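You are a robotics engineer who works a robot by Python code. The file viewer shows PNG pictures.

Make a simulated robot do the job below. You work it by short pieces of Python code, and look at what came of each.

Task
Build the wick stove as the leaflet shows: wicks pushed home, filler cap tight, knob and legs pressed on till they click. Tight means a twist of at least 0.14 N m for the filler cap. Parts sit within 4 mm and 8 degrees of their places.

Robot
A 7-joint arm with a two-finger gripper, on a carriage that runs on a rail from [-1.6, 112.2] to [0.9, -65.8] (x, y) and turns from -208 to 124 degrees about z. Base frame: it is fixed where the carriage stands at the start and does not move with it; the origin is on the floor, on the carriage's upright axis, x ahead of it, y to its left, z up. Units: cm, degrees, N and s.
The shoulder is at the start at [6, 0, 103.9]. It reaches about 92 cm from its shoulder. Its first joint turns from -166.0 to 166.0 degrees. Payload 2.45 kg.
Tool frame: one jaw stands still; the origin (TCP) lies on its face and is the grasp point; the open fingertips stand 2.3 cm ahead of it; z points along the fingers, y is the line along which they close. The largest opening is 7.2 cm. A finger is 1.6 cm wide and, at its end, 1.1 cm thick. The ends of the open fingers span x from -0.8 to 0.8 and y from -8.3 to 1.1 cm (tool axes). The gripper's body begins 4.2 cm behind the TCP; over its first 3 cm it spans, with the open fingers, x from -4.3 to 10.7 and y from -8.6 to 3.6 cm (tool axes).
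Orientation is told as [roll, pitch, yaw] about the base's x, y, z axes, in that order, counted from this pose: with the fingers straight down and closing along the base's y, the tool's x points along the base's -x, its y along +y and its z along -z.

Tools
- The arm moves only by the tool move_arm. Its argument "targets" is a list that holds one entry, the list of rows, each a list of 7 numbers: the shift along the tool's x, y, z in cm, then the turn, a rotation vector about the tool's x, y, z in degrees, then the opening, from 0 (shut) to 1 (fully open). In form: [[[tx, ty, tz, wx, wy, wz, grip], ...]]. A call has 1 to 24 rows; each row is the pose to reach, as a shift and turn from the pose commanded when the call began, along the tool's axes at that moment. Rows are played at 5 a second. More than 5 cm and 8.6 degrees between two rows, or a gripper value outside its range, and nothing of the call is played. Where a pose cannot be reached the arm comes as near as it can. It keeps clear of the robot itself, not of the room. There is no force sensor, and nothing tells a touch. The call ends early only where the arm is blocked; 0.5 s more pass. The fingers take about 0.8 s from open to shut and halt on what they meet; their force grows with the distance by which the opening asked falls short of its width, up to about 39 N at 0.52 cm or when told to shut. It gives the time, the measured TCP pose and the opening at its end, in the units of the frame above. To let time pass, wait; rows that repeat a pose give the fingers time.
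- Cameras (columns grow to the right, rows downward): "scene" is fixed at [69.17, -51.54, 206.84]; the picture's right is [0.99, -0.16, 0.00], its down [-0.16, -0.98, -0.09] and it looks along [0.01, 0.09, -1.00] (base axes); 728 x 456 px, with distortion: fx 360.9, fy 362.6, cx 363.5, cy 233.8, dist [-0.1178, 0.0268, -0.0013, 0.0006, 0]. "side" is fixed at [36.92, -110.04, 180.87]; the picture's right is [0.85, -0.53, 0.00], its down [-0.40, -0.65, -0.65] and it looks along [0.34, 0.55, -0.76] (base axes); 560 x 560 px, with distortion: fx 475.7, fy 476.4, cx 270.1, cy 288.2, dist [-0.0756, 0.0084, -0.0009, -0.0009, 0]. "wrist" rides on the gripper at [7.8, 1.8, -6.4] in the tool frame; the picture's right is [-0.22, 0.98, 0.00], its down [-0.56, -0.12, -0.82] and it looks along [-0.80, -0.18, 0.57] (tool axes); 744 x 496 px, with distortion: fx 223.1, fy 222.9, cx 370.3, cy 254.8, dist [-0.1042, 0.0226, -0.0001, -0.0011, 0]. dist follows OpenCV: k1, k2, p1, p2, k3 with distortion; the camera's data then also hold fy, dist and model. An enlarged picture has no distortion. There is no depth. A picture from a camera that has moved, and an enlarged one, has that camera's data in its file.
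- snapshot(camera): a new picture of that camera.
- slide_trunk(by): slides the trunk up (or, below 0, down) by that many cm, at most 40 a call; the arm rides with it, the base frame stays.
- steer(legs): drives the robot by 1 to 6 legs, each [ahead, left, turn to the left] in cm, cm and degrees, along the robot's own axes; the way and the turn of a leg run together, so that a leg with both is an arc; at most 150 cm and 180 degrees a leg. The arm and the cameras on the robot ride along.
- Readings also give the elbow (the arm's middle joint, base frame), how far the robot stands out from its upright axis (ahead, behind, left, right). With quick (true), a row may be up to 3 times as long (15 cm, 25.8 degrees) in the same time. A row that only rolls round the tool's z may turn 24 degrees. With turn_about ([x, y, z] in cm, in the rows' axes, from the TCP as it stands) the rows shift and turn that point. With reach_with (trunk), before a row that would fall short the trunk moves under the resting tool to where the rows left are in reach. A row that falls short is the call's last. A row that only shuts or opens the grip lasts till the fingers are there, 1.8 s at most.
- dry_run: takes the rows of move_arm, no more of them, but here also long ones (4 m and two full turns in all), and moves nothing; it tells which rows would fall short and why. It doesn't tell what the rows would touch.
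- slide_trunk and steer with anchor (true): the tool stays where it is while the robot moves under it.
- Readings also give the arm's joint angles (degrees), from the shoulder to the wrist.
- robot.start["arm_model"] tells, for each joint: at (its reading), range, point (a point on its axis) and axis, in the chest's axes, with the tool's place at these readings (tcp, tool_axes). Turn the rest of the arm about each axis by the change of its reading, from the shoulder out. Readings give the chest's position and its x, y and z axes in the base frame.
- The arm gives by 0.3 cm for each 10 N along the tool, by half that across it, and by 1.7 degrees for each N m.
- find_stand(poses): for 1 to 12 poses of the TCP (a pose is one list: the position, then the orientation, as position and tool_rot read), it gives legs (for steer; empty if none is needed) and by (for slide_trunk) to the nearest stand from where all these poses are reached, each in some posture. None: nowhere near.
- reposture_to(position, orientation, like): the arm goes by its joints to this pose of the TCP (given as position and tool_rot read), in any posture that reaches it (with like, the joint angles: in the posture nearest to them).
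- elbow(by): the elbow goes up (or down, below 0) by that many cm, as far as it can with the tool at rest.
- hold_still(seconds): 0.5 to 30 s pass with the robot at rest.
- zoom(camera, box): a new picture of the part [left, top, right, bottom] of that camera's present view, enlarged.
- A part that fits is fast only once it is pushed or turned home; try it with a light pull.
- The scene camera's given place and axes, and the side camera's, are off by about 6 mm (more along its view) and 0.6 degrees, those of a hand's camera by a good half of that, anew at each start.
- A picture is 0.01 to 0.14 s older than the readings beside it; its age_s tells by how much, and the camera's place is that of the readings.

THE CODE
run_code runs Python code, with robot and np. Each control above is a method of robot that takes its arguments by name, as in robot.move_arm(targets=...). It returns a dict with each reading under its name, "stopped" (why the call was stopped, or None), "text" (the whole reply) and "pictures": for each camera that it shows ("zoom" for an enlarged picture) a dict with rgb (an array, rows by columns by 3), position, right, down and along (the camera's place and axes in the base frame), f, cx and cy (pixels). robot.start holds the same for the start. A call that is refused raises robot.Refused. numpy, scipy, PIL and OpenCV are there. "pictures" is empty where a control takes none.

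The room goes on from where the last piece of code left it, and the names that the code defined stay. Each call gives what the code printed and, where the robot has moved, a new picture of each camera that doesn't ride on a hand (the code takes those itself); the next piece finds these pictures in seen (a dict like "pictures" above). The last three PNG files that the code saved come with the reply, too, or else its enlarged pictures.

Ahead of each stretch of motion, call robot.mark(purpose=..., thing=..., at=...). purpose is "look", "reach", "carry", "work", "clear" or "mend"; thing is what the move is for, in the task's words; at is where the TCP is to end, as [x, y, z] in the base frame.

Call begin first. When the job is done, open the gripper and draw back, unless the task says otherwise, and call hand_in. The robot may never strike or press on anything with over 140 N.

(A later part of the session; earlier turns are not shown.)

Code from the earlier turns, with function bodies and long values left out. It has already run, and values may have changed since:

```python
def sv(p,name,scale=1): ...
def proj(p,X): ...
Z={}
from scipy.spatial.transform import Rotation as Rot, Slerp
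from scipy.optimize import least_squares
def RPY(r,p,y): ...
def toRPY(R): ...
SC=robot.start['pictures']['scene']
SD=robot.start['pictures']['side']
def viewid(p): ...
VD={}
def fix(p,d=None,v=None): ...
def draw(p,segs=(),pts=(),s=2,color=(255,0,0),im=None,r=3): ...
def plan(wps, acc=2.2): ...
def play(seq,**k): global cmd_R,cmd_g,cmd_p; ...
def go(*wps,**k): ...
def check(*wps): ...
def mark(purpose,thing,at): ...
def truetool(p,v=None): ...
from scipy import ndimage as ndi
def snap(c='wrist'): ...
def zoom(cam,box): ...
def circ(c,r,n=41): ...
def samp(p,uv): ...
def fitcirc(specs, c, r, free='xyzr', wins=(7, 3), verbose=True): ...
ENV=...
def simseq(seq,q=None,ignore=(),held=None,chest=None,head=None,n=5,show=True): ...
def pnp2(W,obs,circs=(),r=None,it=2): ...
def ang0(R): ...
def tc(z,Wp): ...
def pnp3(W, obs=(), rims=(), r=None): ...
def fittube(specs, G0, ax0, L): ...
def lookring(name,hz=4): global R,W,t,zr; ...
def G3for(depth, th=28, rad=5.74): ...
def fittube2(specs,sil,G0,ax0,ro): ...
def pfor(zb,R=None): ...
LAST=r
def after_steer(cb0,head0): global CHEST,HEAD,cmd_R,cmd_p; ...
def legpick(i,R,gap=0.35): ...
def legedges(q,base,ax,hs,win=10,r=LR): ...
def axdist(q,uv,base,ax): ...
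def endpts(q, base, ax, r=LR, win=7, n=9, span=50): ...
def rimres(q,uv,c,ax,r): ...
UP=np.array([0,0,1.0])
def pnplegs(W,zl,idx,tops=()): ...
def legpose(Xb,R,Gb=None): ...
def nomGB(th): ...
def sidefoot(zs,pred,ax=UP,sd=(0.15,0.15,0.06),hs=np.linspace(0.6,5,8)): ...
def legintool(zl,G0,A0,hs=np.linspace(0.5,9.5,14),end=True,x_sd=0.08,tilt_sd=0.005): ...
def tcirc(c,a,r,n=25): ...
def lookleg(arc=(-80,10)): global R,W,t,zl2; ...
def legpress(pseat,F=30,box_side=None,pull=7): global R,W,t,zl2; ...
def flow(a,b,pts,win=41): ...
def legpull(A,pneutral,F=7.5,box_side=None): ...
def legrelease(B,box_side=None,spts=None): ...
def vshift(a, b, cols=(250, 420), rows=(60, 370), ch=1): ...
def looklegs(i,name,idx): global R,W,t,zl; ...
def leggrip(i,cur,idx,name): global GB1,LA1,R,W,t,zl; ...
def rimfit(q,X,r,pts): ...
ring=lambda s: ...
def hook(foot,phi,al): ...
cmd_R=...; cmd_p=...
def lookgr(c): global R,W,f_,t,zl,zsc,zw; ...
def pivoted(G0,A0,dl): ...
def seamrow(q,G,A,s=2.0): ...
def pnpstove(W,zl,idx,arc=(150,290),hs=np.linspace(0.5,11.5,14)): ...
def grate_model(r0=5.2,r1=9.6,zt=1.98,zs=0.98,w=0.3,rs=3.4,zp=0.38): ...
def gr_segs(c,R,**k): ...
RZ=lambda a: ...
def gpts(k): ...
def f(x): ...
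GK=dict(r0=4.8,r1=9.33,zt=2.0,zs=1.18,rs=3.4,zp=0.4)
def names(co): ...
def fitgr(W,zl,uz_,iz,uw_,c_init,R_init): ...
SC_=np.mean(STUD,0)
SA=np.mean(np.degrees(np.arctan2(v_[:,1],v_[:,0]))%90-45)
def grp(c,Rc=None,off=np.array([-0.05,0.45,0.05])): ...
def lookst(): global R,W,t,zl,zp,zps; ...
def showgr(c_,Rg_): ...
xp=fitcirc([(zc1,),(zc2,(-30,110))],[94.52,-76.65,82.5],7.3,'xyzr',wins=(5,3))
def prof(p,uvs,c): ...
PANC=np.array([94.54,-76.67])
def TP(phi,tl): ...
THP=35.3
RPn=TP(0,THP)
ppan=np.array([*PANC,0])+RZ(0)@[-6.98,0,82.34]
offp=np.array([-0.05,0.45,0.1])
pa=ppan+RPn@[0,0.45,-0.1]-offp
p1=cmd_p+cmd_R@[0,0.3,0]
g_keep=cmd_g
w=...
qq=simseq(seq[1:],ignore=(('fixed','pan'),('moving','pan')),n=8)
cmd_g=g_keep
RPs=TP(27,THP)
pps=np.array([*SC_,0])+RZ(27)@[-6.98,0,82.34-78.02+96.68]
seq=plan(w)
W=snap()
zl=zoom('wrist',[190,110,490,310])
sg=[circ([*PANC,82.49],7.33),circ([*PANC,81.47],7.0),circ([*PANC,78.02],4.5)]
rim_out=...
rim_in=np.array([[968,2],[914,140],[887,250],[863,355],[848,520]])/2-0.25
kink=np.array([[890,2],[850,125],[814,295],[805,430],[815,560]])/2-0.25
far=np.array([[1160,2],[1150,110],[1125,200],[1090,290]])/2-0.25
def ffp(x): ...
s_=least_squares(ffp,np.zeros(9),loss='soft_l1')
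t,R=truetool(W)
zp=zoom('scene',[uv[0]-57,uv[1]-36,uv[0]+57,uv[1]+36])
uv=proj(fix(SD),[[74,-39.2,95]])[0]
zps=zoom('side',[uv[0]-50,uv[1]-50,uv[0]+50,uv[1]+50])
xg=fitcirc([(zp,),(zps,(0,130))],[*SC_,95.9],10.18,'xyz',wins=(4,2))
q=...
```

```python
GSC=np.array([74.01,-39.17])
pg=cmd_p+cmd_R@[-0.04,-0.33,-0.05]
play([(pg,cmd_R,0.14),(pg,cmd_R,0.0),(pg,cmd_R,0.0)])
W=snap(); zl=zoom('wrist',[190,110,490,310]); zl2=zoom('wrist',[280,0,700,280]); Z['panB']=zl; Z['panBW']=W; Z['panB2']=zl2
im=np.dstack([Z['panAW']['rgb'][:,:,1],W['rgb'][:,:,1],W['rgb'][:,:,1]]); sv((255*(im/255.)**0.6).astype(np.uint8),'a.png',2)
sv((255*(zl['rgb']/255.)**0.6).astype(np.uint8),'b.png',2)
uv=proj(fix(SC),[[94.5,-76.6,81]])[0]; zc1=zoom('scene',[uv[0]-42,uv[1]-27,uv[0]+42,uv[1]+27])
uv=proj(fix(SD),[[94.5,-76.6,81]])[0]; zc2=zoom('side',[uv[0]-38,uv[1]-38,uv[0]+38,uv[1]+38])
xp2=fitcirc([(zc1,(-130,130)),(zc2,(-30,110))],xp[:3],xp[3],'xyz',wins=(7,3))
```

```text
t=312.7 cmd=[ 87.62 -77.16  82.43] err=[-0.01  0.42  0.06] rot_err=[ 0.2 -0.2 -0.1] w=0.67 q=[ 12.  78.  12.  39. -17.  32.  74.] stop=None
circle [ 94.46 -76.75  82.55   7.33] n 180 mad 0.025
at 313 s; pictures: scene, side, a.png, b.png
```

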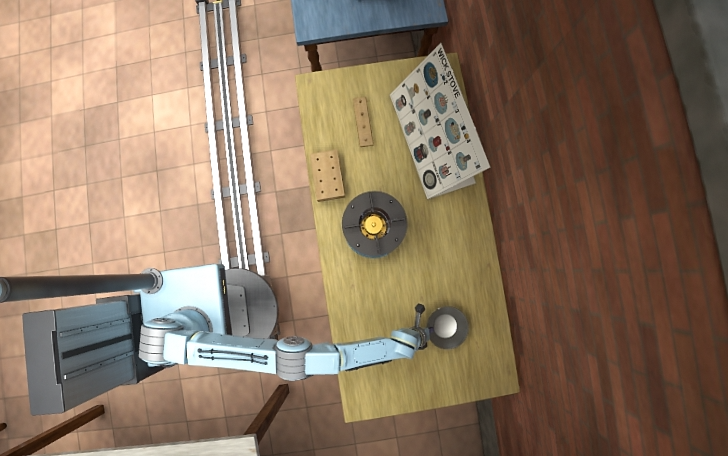

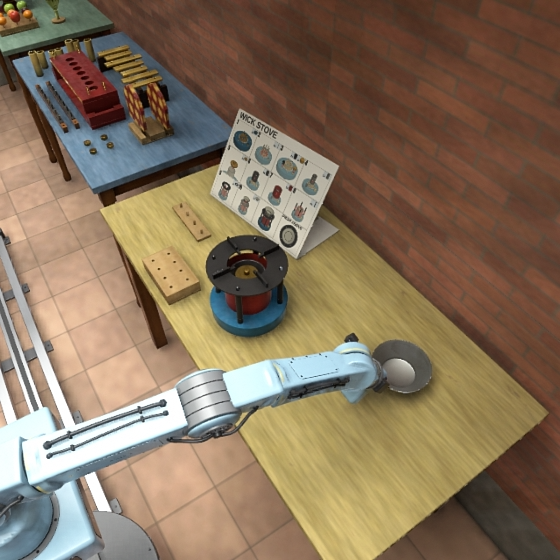

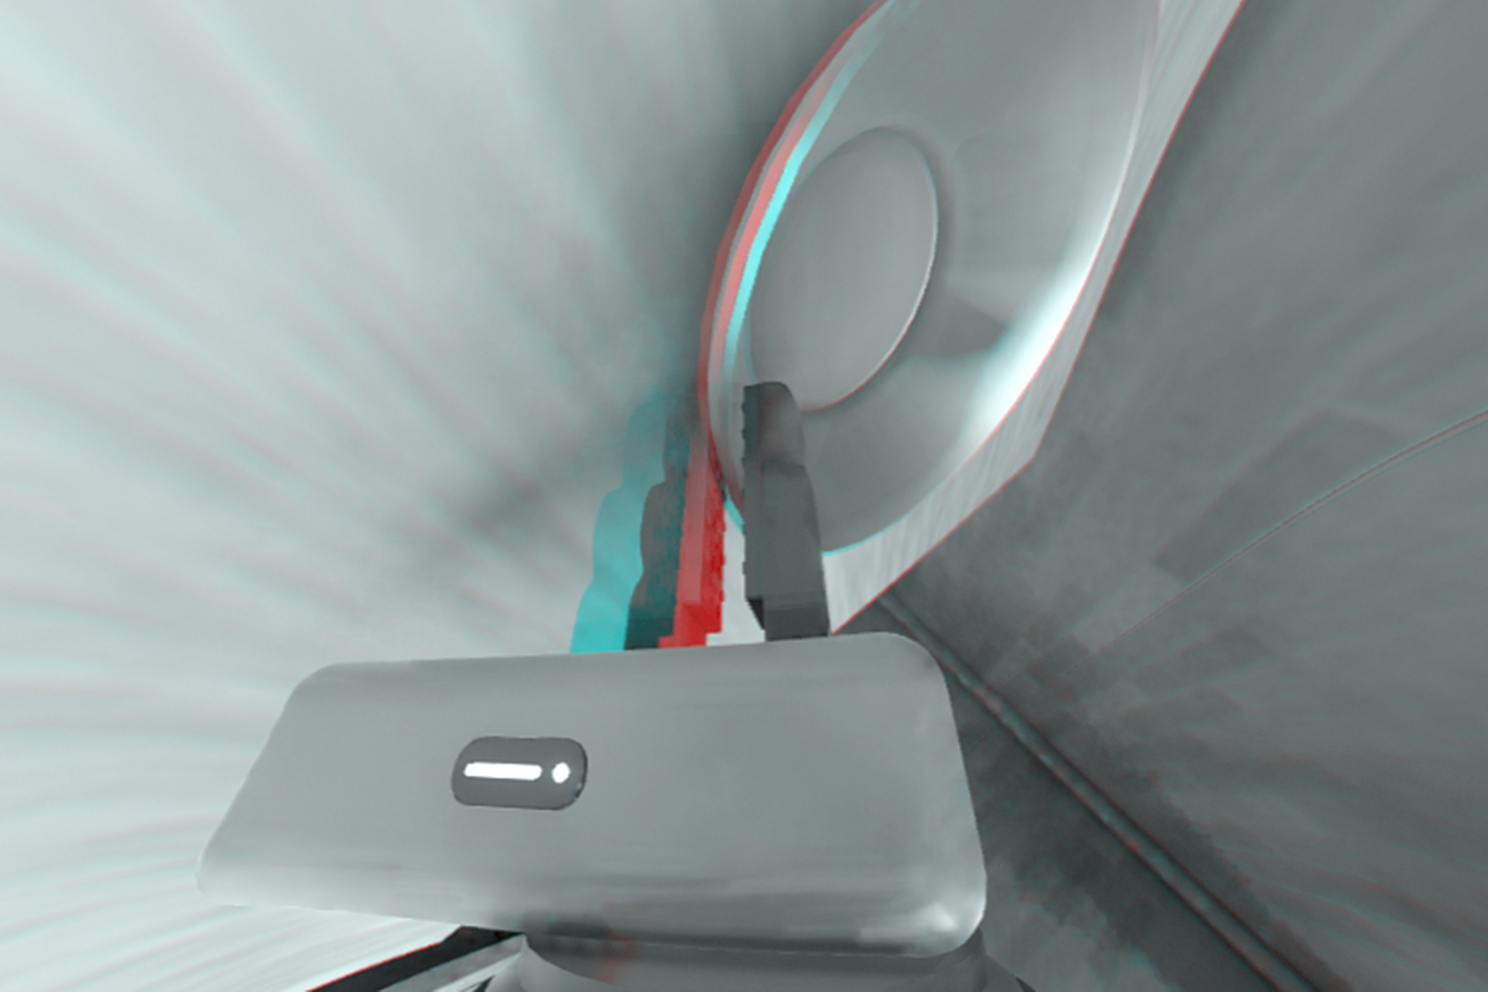

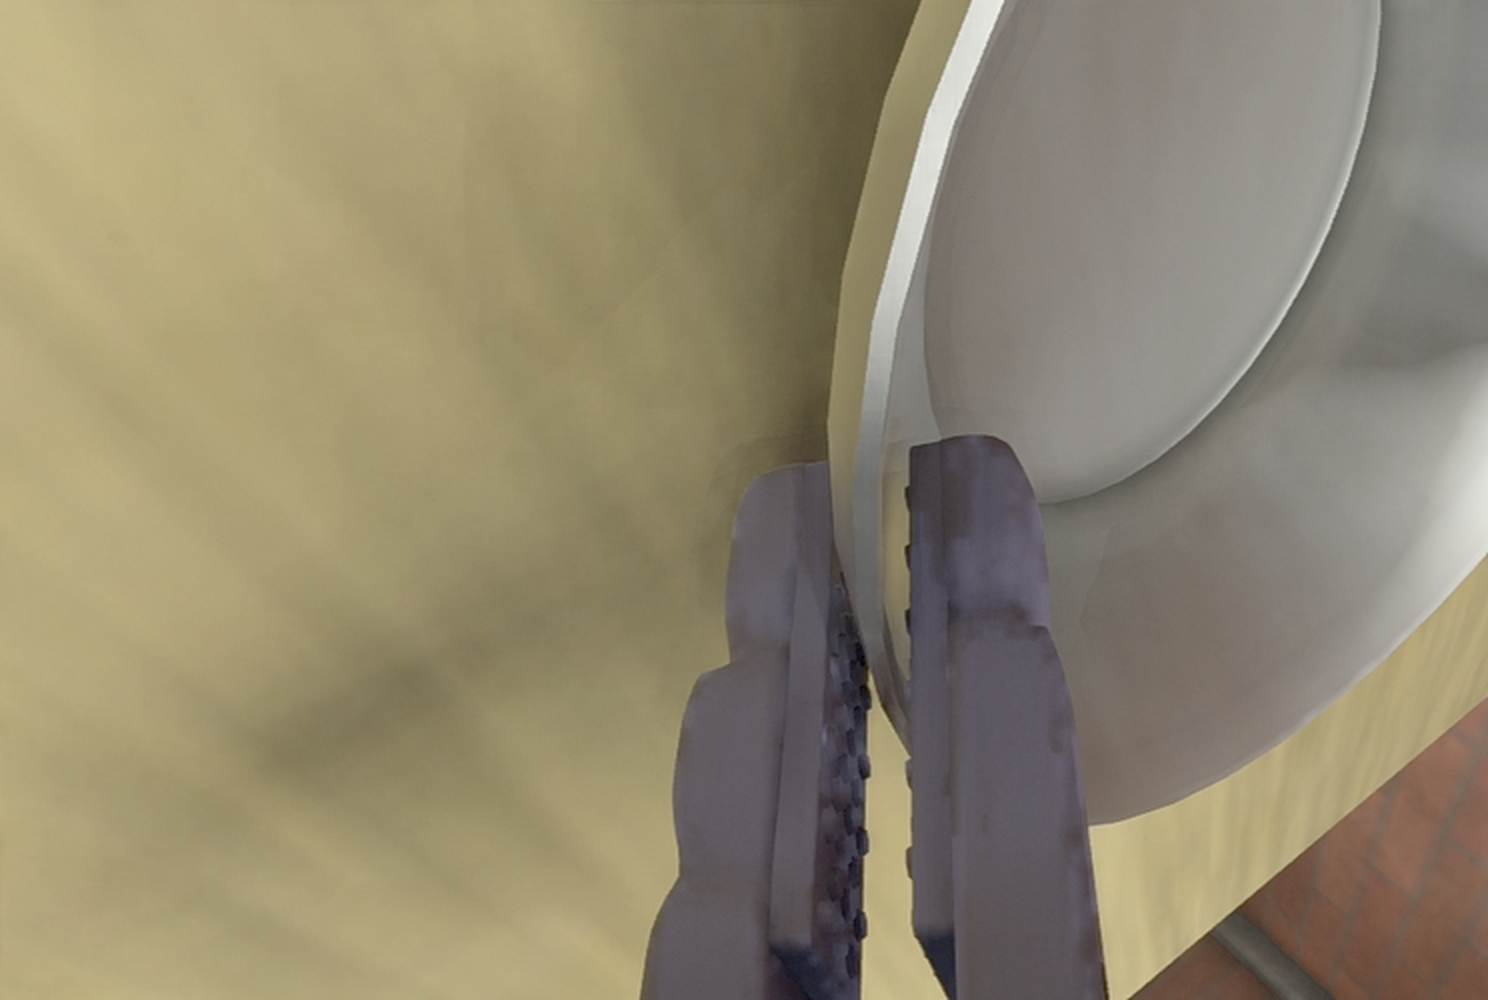

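```python
mark('carry','pan',pps)
go(dict(p=cmd_p+[-0.5,0.2,2.6],v=1.0))
W=snap(); zl=zoom('wrist',[190,110,490,310]); zl2=zoom('wrist',[280,0,700,280]); Z['panC']=zl; Z['panCW']=W; Z['panC2']=zl2
im=np.dstack([Z['panB2']['rgb'][:,:,1],zl2['rgb'][:,:,1],zl2['rgb'][:,:,1]]); sv((255*(im/255.)**0.6).astype(np.uint8),'c.png',2)
uv=proj(fix(SC),[[94,-76.5,83.5]])[0]; zc1=zoom('scene',[uv[0]-42,uv[1]-27,uv[0]+42,uv[1]+27])
uv=proj(fix(SD),[[94,-76.5,83.5]])[0]; zc2=zoom('side',[uv[0]-38,uv[1]-38,uv[0]+38,uv[1]+38])
sv(zc1,'a.png',2); sv(zc2,'b.png',2)
```

```text
t=313.9 cmd=[ 87.12 -76.96  85.03] err=[-0.19  0.55 -0.11] rot_err=[ 0.3 -0.1 -0.1] w=0.67 q=[ 13.  74.  12.  44. -16.  32.  75.] stop=None
at 314 s; pictures: scene, side, c.png, a.png, b.png
```

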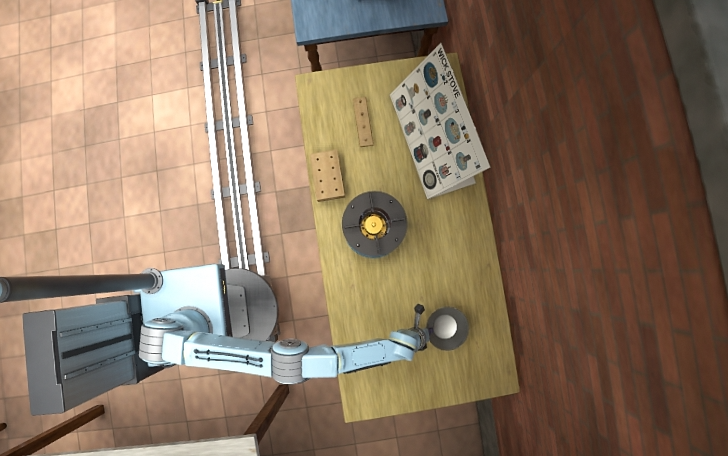

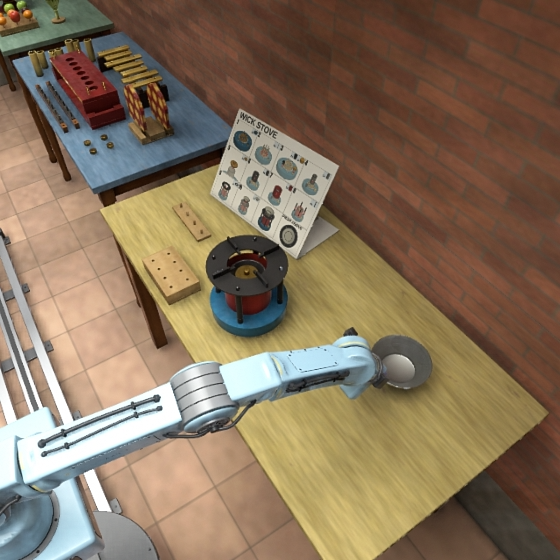

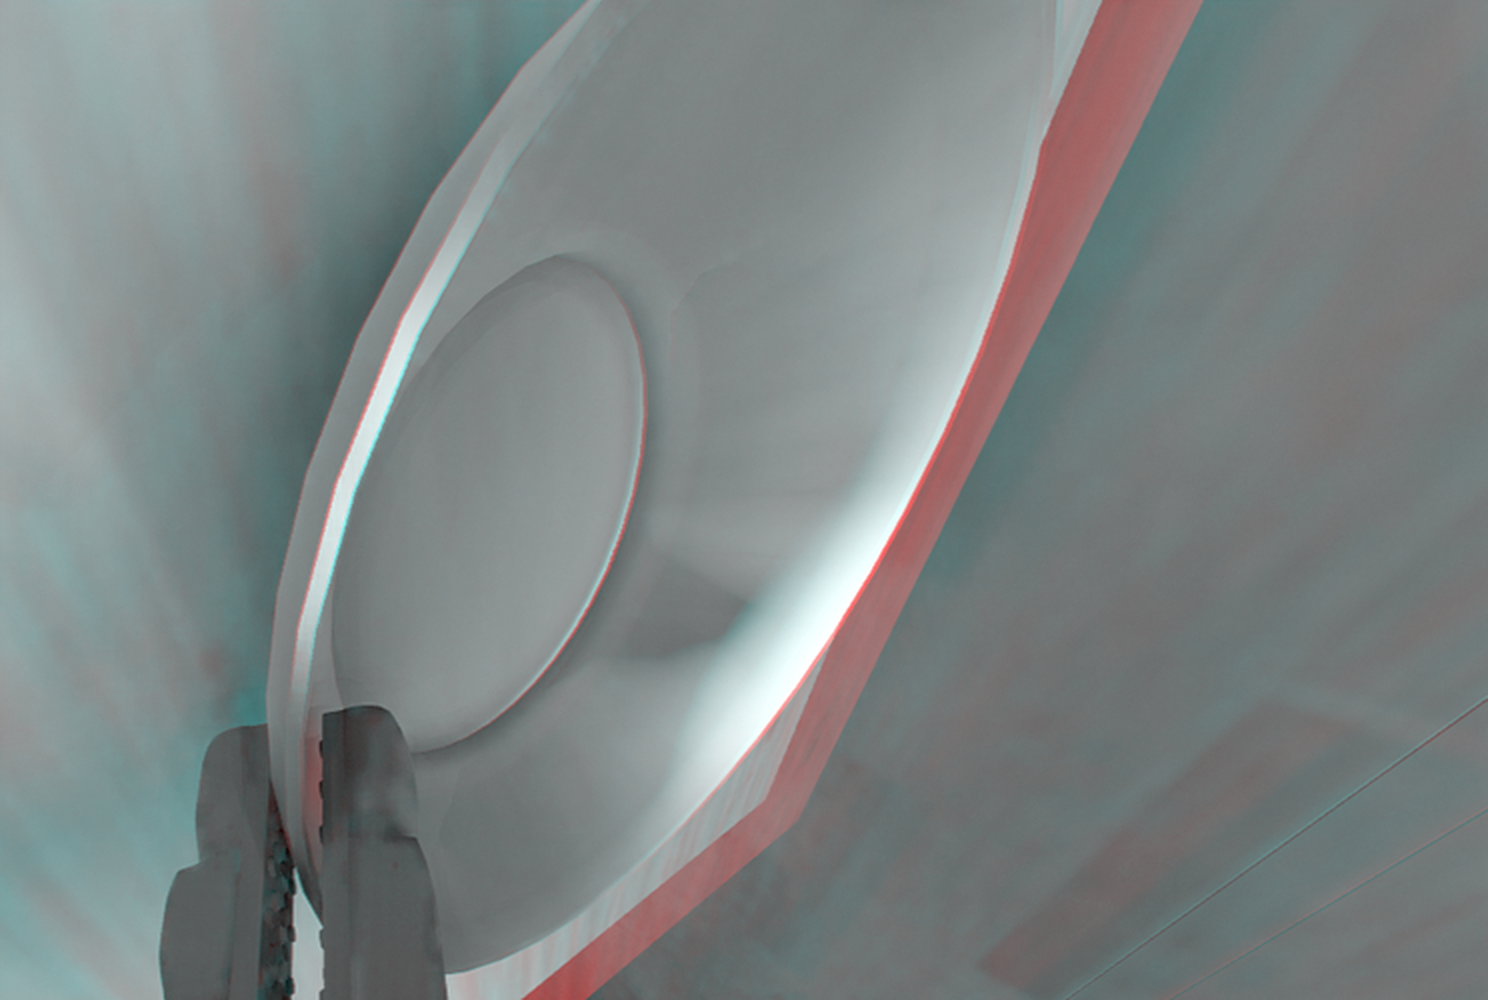

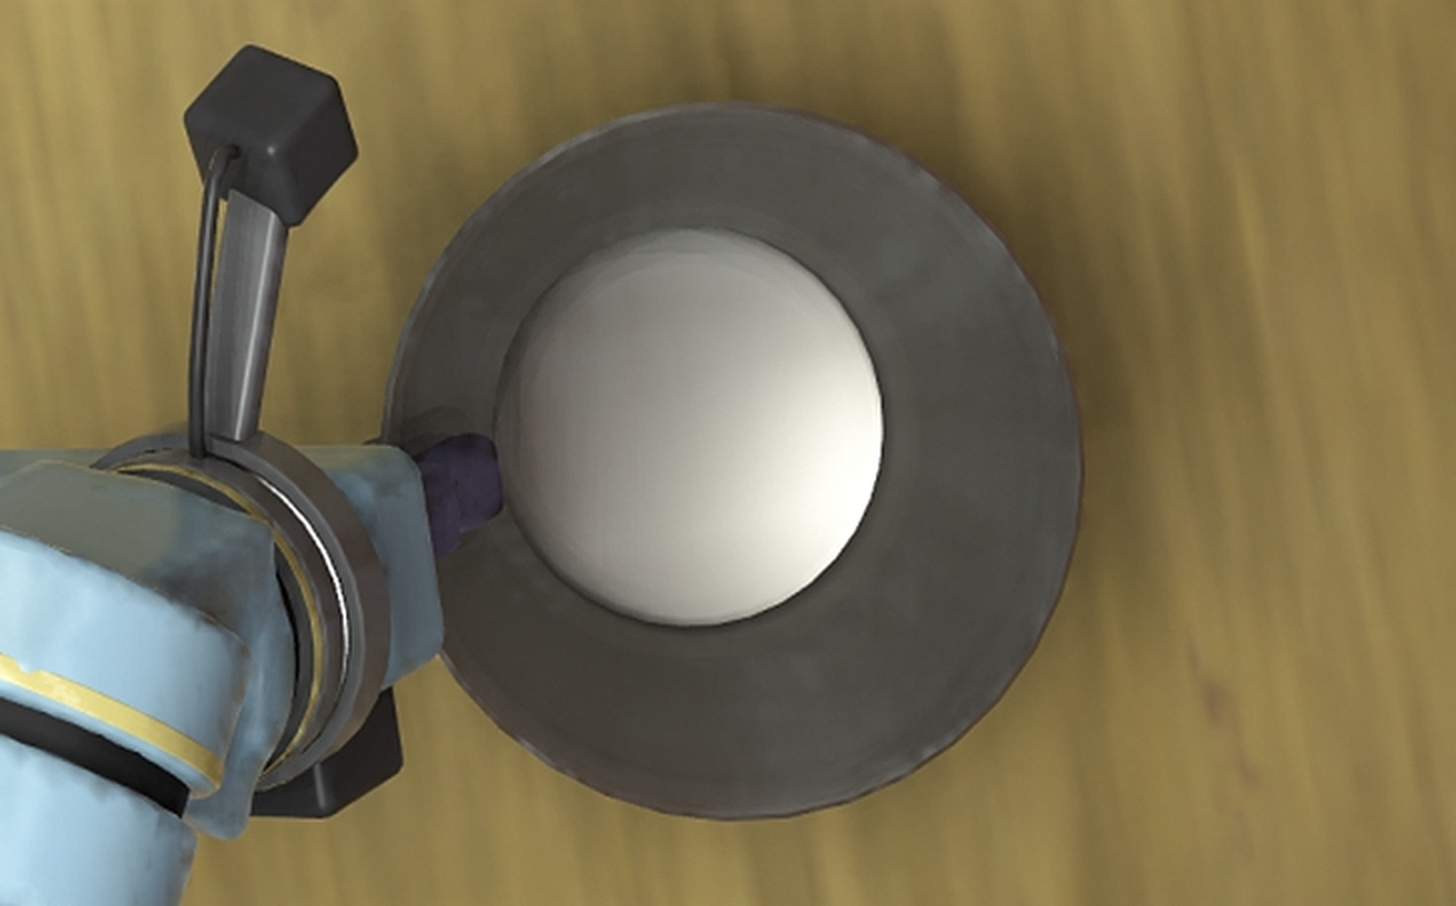

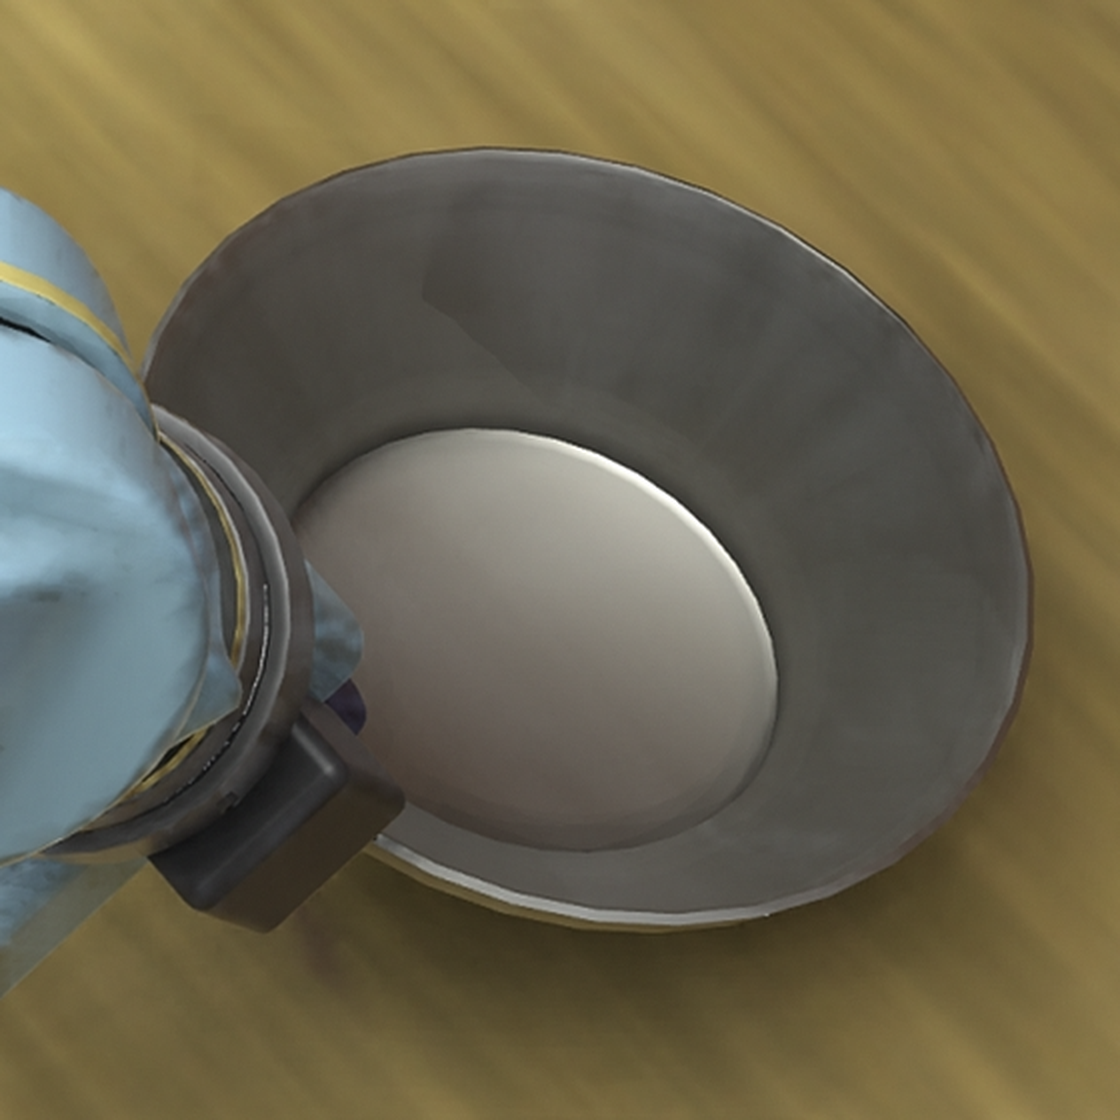

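```python
def edges3(q,X,Tn,win=4,minG=4):
    uv=proj(q,X); tn=proj(q,X+0.01*Tn)-uv; nr=np.stack([tn[:,1],-tn[:,0]],1); nr/=np.linalg.norm(nr,axis=1,keepdims=True)
    H_,W_=q['rgb'].shape[:2]; ss=np.arange(-win-1,win+1.01,0.25); out=[]
    for u_,m in zip(uv,nr):
        pp_=u_+ss[:,None]*m
        if pp_.min()<1 or pp_[:,0].max()>W_-2 or pp_[:,1].max()>H_-2: continue
        cc_=ndi.gaussian_filter1d(samp(q,pp_),2,axis=0); G_=np.linalg.norm(np.gradient(cc_,axis=0)*4,axis=1); k=np.argmax(G_[4:-4])+4
        if G_[k]>minG: out.append(u_+ss[k]*m)
    return np.array(out)
def fitpan(feats,c,tilt=(0,0),wins=(10,5,3),tsd=3):
    # feats: (pic, r, h, arc); c: centre of the foot's underside
    x=np.r_[c,tilt].astype(float); RR=lambda x: Rot.from_rotvec(np.radians([x[3],x[4],0])).as_matrix()
    for win in wins:
        data=[]
        for p,r_1,h_1,arc in feats:
            q=fix(p); an=np.radians(np.arange(arc[0],arc[1],3.)); D=np.stack([np.cos(an),np.sin(an),0*an],1); Tn=np.stack([-np.sin(an),np.cos(an),0*an],1)
            e=edges3(q,(D*r_1+[0,0,h_1])@RR(x).T+x[:3],Tn@RR(x).T,win)
            if len(e): data.append((q,e,r_1,h_1))
        def ff(y):
            n_=RR(y)[:,2]; return np.concatenate([rimres(q,e,y[:3]+n_*h_1,n_,r_1) for q,e,r_1,h_1 in data]+[0.025*(y[3:]-tilt)/tsd])
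        s_=least_squares(ff,x,loss='cauchy',f_scale=0.025); x=s_.x
    print('pan foot',x[:3],'tilt',x[3:],'rim',x[:3]+RR(x)[:,2]*4.47,'n',len(s_.fun),'mad %.3f'%np.median(abs(s_.fun))); return x[:3],RR(x)
def showpan(c,Rp,pics):
    for nm,p in pics:
        q=dict(fix(p)); q['rgb']=(255*(p['rgb']/255.)**0.7).astype(np.uint8)
        sv(draw(q,[circ([0,0,4.47],7.38)@Rp.T+c,circ([0,0,0.43],4.22)@Rp.T+c],[],s=2,color=(0,255,255)),nm)
c1,Rp1=fitpan([(zc1,7.38,4.47,(-135,160)),(zc2,7.38,4.47,(-80,130))],[93.8,-76.6,80.5],(0,1))
c2,Rp2=fitpan([(zc1,7.38,4.47,(-135,160)),(zc2,7.38,4.47,(-80,130)),(zc1,4.22,0.43,(-110,30)),(zc2,4.22,0.43,(-30,100))],c1,(0,1.5))
showpan(c2,Rp2,(('a.png',zc1),('b.png',zc2)))
```

```text
pan foot [ 93.86 -76.5   80.28] tilt [1.61 0.45] rim [ 93.89 -76.63  84.75] n 171 mad 0.031
pan foot [ 93.96 -76.52  80.28] tilt [0.77 0.21] rim [ 93.98 -76.58  84.75] n 261 mad 0.017
at 314 s; pictures: a.png, b.png
```

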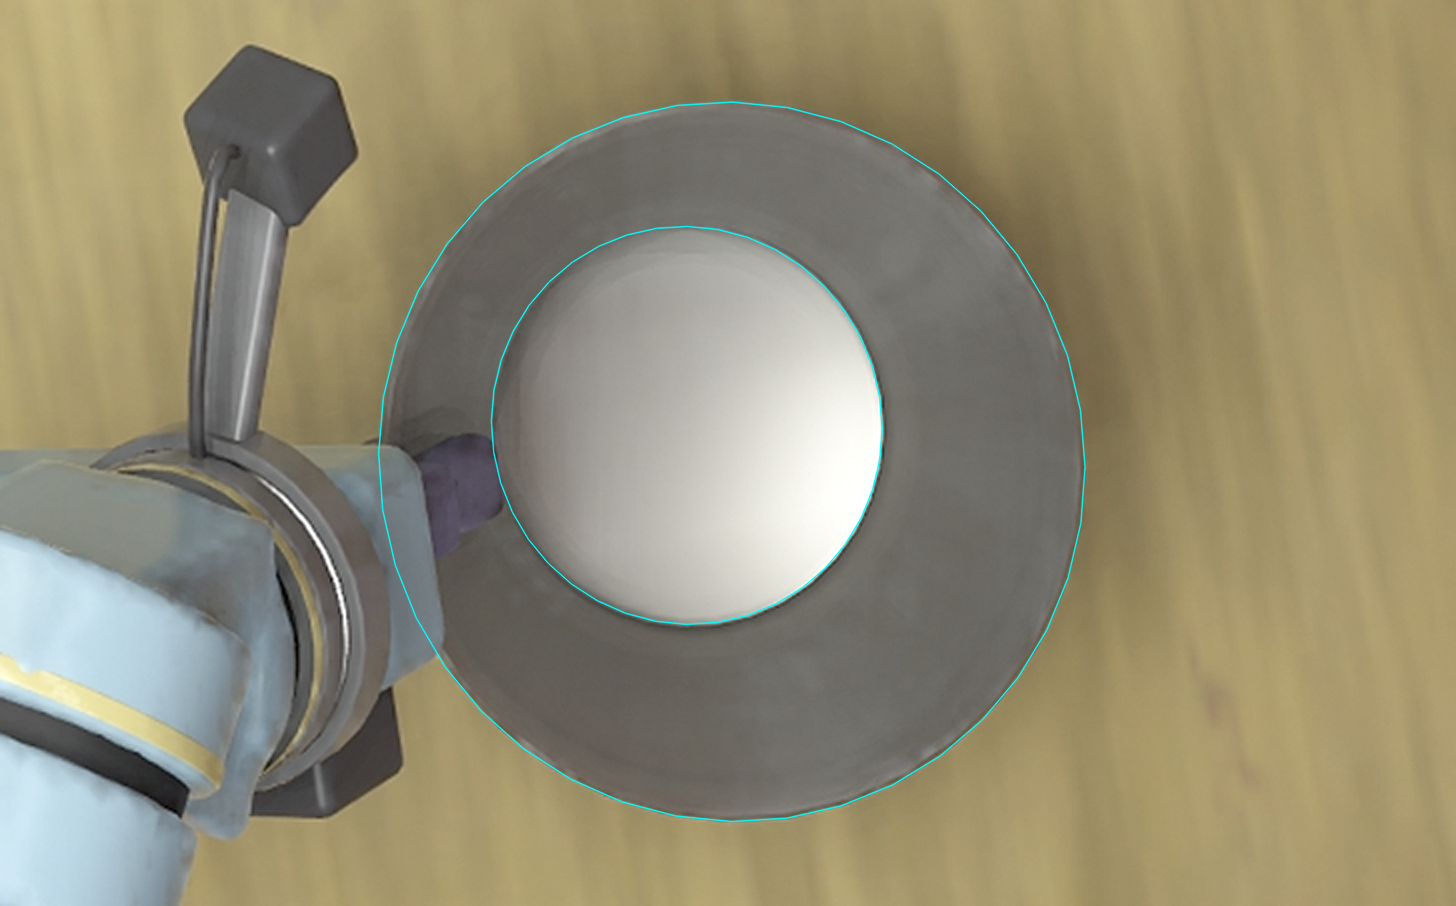

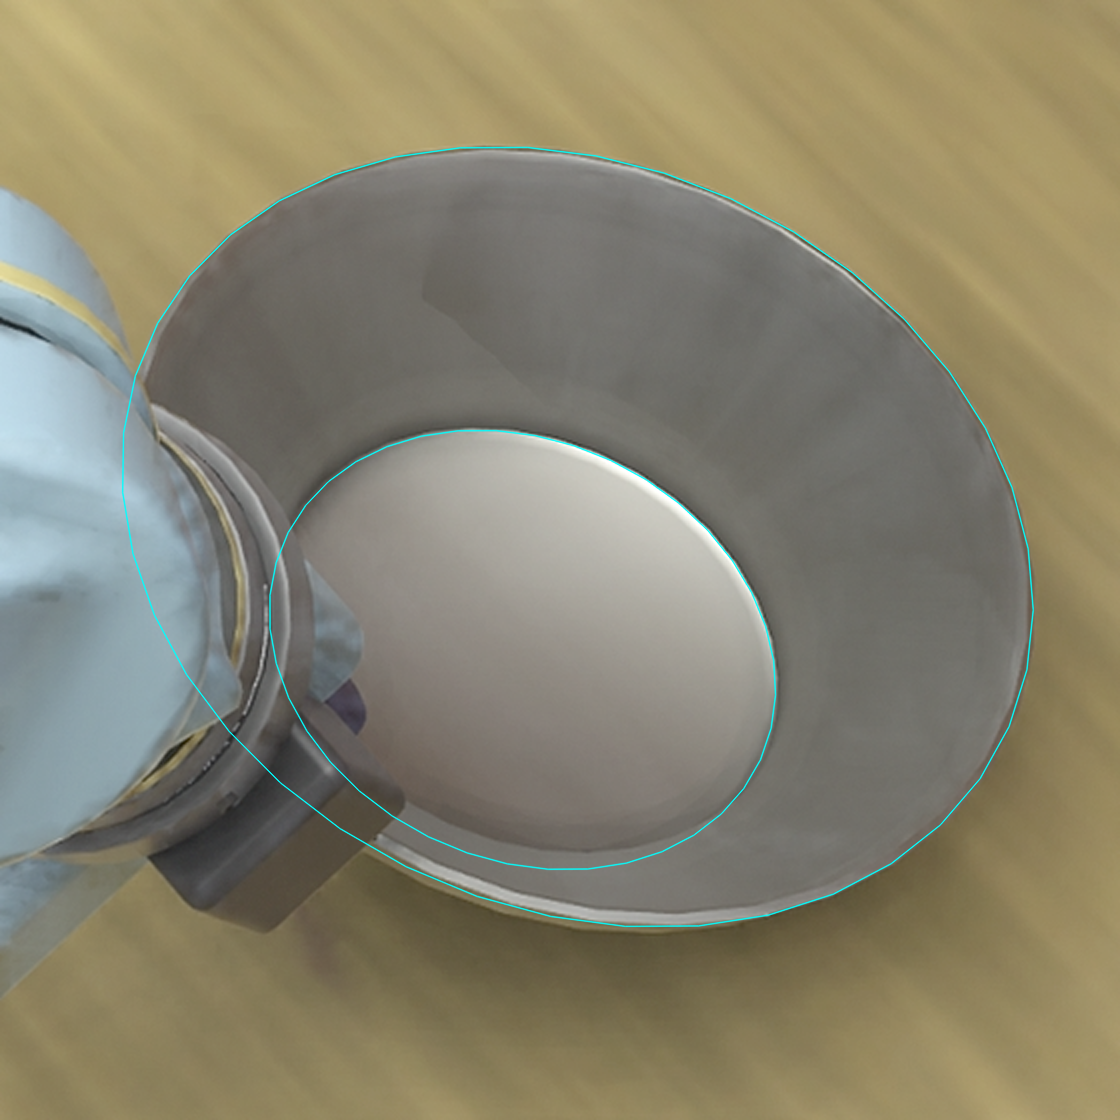

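```python
t,R=pnp2(W,[],[])
Rp=Rot.from_rotvec(np.radians([0.6,1.3,0])).as_matrix(); cpan=np.array([93.98,-76.58,84.75])-4.47*Rp[:,2]
CPT=R.T@(cpan-t); RPT=R.T@Rp; print(CPT)
rerr=Rot.from_rotvec(np.radians([0.4,-0.15,-0.1])).as_matrix()
RPS=rerr.T@RZ(27)@RPT.T; print(toRPY(RPS))
def panp(c,Rc=None,off=np.array([-0.05,0.45,0.15])):
    Rc=RPS if Rc is None else Rc
    return np.array(c)-(rerr@Rc)@CPT-off
heldp=np.vstack([circ([0,0,h_1],r_1,41) for r_1,h_1 in ((4.5,0),(2,0),(4.5,0.95),(5.75,2.2),(7,3.45),(7.4,4.5))])@RPT.T+CPT
RM=Rot.from_rotvec(0.55*Rot.from_matrix(RPS@cmd_R.T).as_rotvec()).as_matrix()@cmd_R
ENV.pop('pan',None)
w=[dict(p=panp([90.5,-72,90],cmd_R),v=4.2,b=5),dict(p=panp([82.5,-58,101.0],RM),R=RM,v=4.2,b=6),dict(p=panp([*(GSC+[0.6,-1.8]),100.2]),R=RPS,v=4.0,b=1.5),dict(p=panp([*GSC,98.1]),v=1.3)]
seq=plan(w); qq=simseq(seq,held=heldp,n=8); check(*w)
for s_ in seq: print(np.round(s_[0]+s_[1]@CPT,1),end=' ')
```

```text
pnp rms=nan sd [0.08 0.08 0.09 0.09 0.08 0.08] true-cmd [-0.12  0.48 -0.16] rot [ 0.33 -0.1  -0.09]
[-0.07  2.95  7.73]
[ 36.38  -0.56 -62.98]
 rows 15 ikerr 0.00 q_end [-11.  36.  13.  94. -17.  17.  88.] q4min 48 q7 76..88 | held/grateS 0.4@14, moving/grateS 2.3@14, fixed/grateS 3.0@14, held/legS2 3.0@13, held/legS3 3.2@14, moving/legS3 3.4@14, held/legS1 3.7@14, held/legS0 3.8@14
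15 rows; every row is in reach
[ 93.3 -76.1  82.3] [ 92.1 -74.5  85.6] [ 90.7 -72.6  88.8] [ 89.2 -70.   91.7] [ 87.5 -67.   94.1] [ 85.7 -63.9  96.6] [ 83.9 -60.7  98.8] [ 82.1 -57.3 100.1] [ 80.4 -53.7 100.6] [ 78.6 -50.  100.4] [ 76.9 -46.2 100.2] [ 75.3 -42.8 100.1] [ 74.6 -41.3  99.6] [ 74.3 -40.4  98.8] [ 74.  -39.6  97.9]
at 314 s; pictures: scene, side
```

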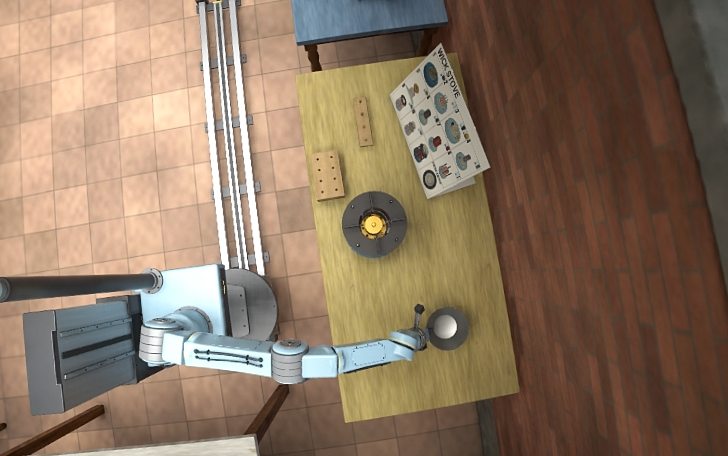

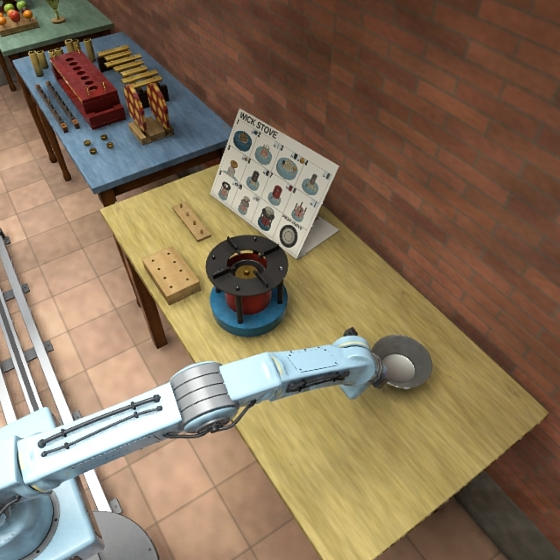

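```python
play(seq)
def lookpan():
    global W,zl2,zp,zps,t,R
    W=snap(); zl2=zoom('wrist',[280,0,700,280])
    uv=proj(fix(SC),[[74,-39.2,99]])[0]; zp=zoom('scene',[uv[0]-60,uv[1]-38,uv[0]+60,uv[1]+38])
    uv=proj(fix(SD),[[74,-39.2,98]])[0]; zps=zoom('side',[uv[0]-50,uv[1]-50,uv[0]+50,uv[1]+50])
    t=np.array(LAST['position']); R=RPY(*LAST['tool_rot'])
lookpan(); c_=t+R@CPT; Rp_=R@RPT; print(c_,Rp_[:,2])
im=np.dstack([Z['panC2']['rgb'][:,:,1],zl2['rgb'][:,:,1],zl2['rgb'][:,:,1]]); sv((255*(im/255.)**0.6).astype(np.uint8),'c.png',2)
showpan(c_,Rp_,(('a.png',zp),('b.png',zps)))
```

```text
t=317.3 cmd=[ 67.79 -42.7  102.38] err=[-0.07  0.49  0.1 ] rot_err=[ 0.37  0.06 -0.31] w=0.67 q=[-12.  36.  13.  93. -16.  17.  89.] stop=None
[ 73.98 -39.16  98.02] [0. 0. 1.]
at 317 s; pictures: scene, side, c.png, a.png, b.png
```

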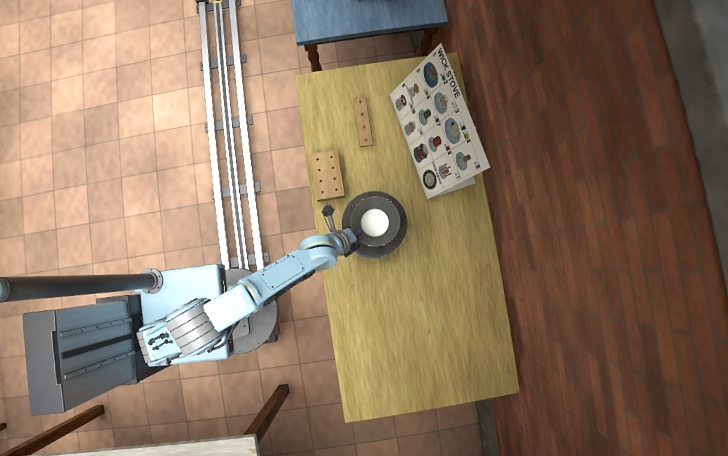

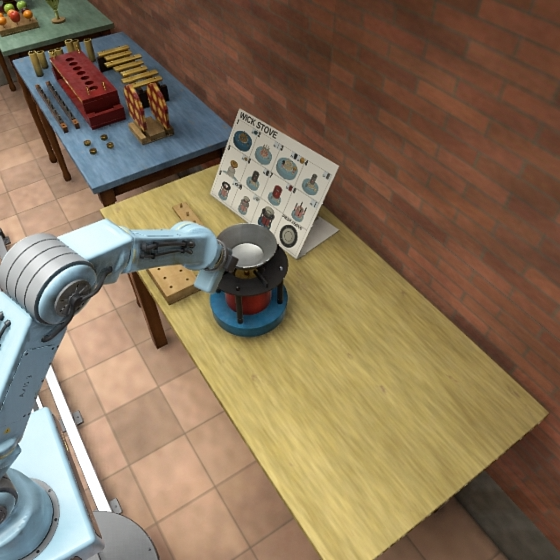

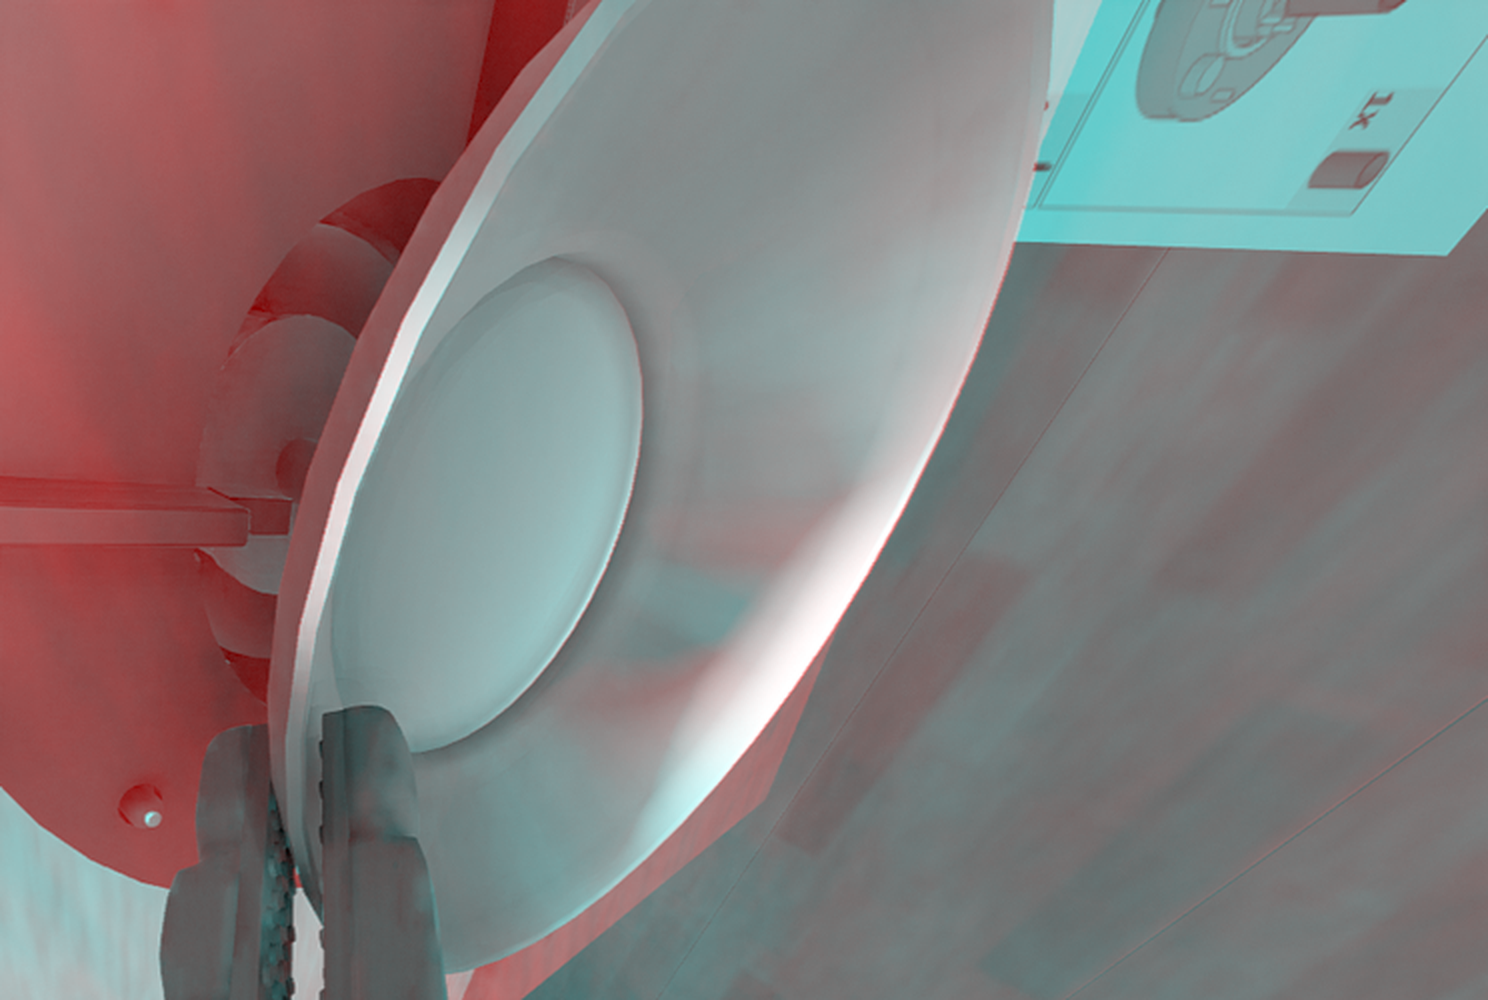

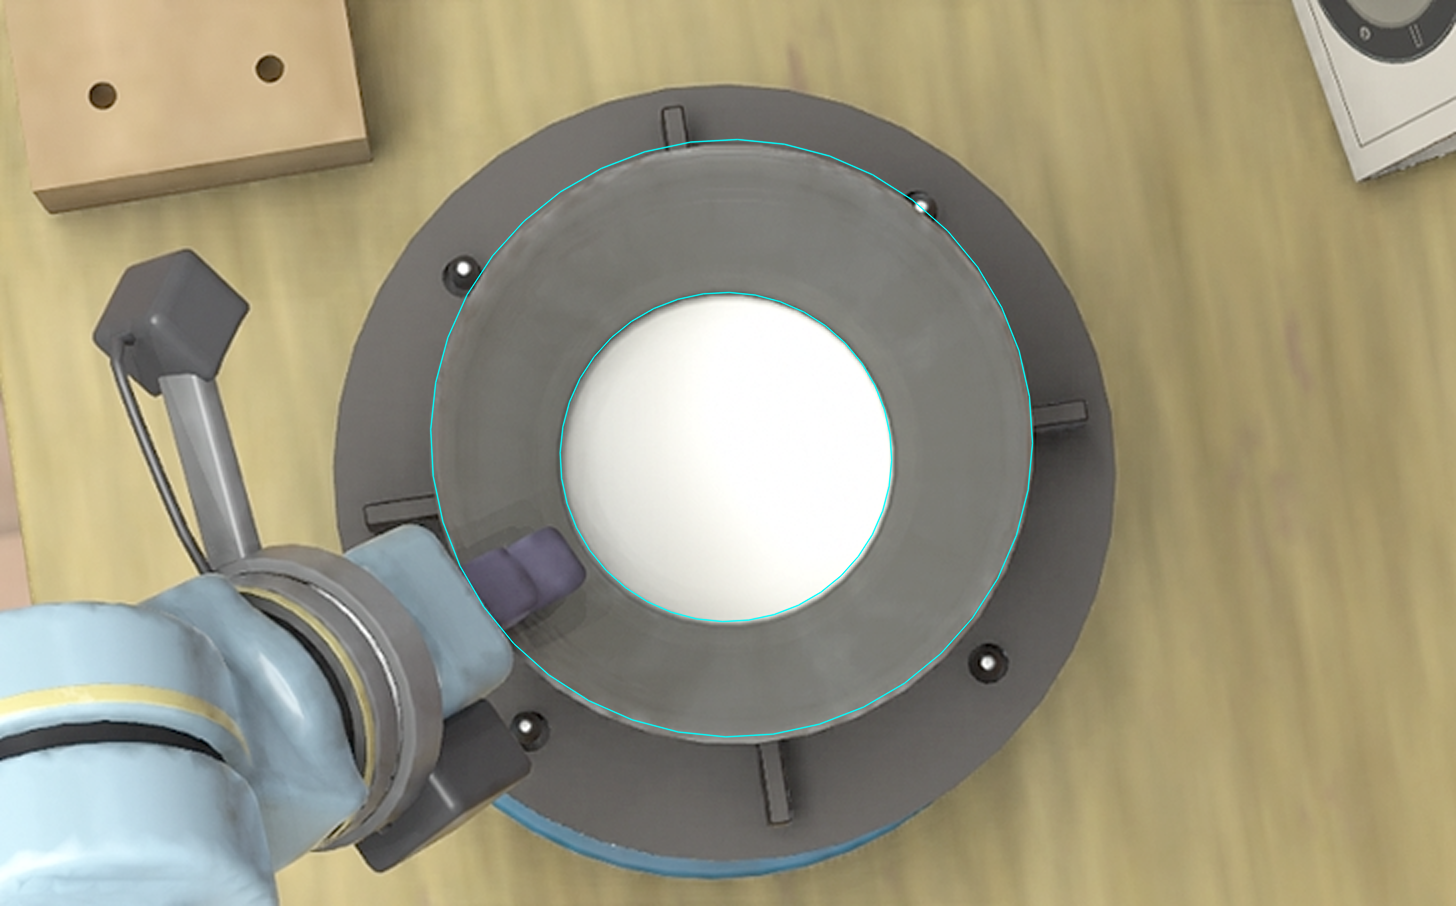

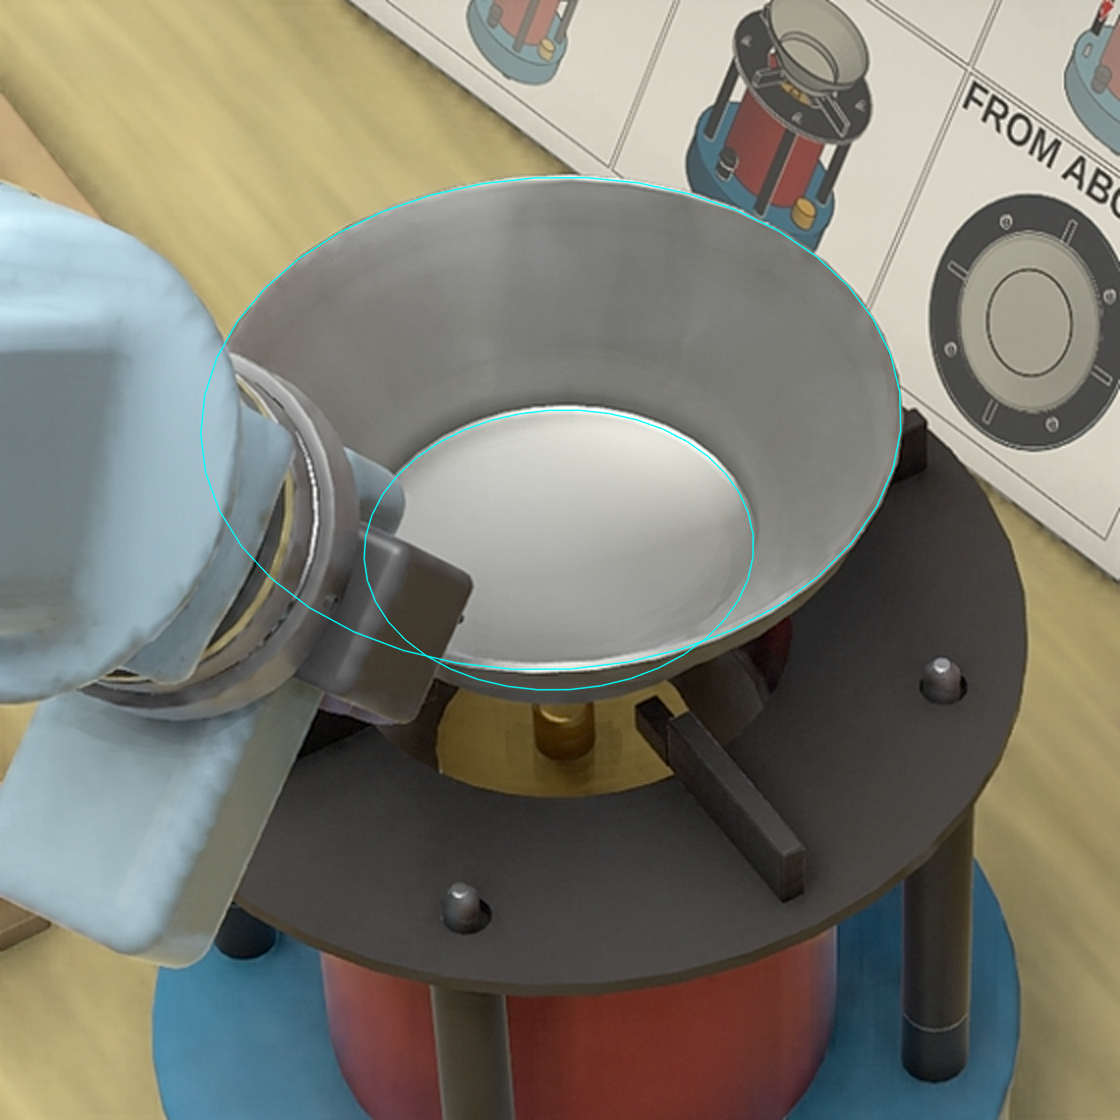

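```python
FE=lambda: [(zp,7.38,4.47,(-125,180)),(zps,7.38,4.47,(-60,150)),(zp,4.22,0.43,(0,360)),(zps,4.22,0.43,(-10,130))]
c2,Rp2=fitpan(FE(),c_+[0,-0.05,0.1],(0,0),wins=(5,3))
xg=fitcirc([(zp,(-70,170)),(zps,(-30,10))],[*GSC,95.9],10.18,'xy',wins=(4,2))
showpan(c2,Rp2,(('a.png',zp),('b.png',zps)))
```

```text
pan foot [ 73.99 -39.25  98.13] tilt [ 0.85 -0.38] rim [ 73.96 -39.32 102.6 ] n 334 mad 0.019
circle [ 74.01 -39.21  95.9   10.18] n 180 mad 0.012
at 317 s; pictures: a.png, b.png
```

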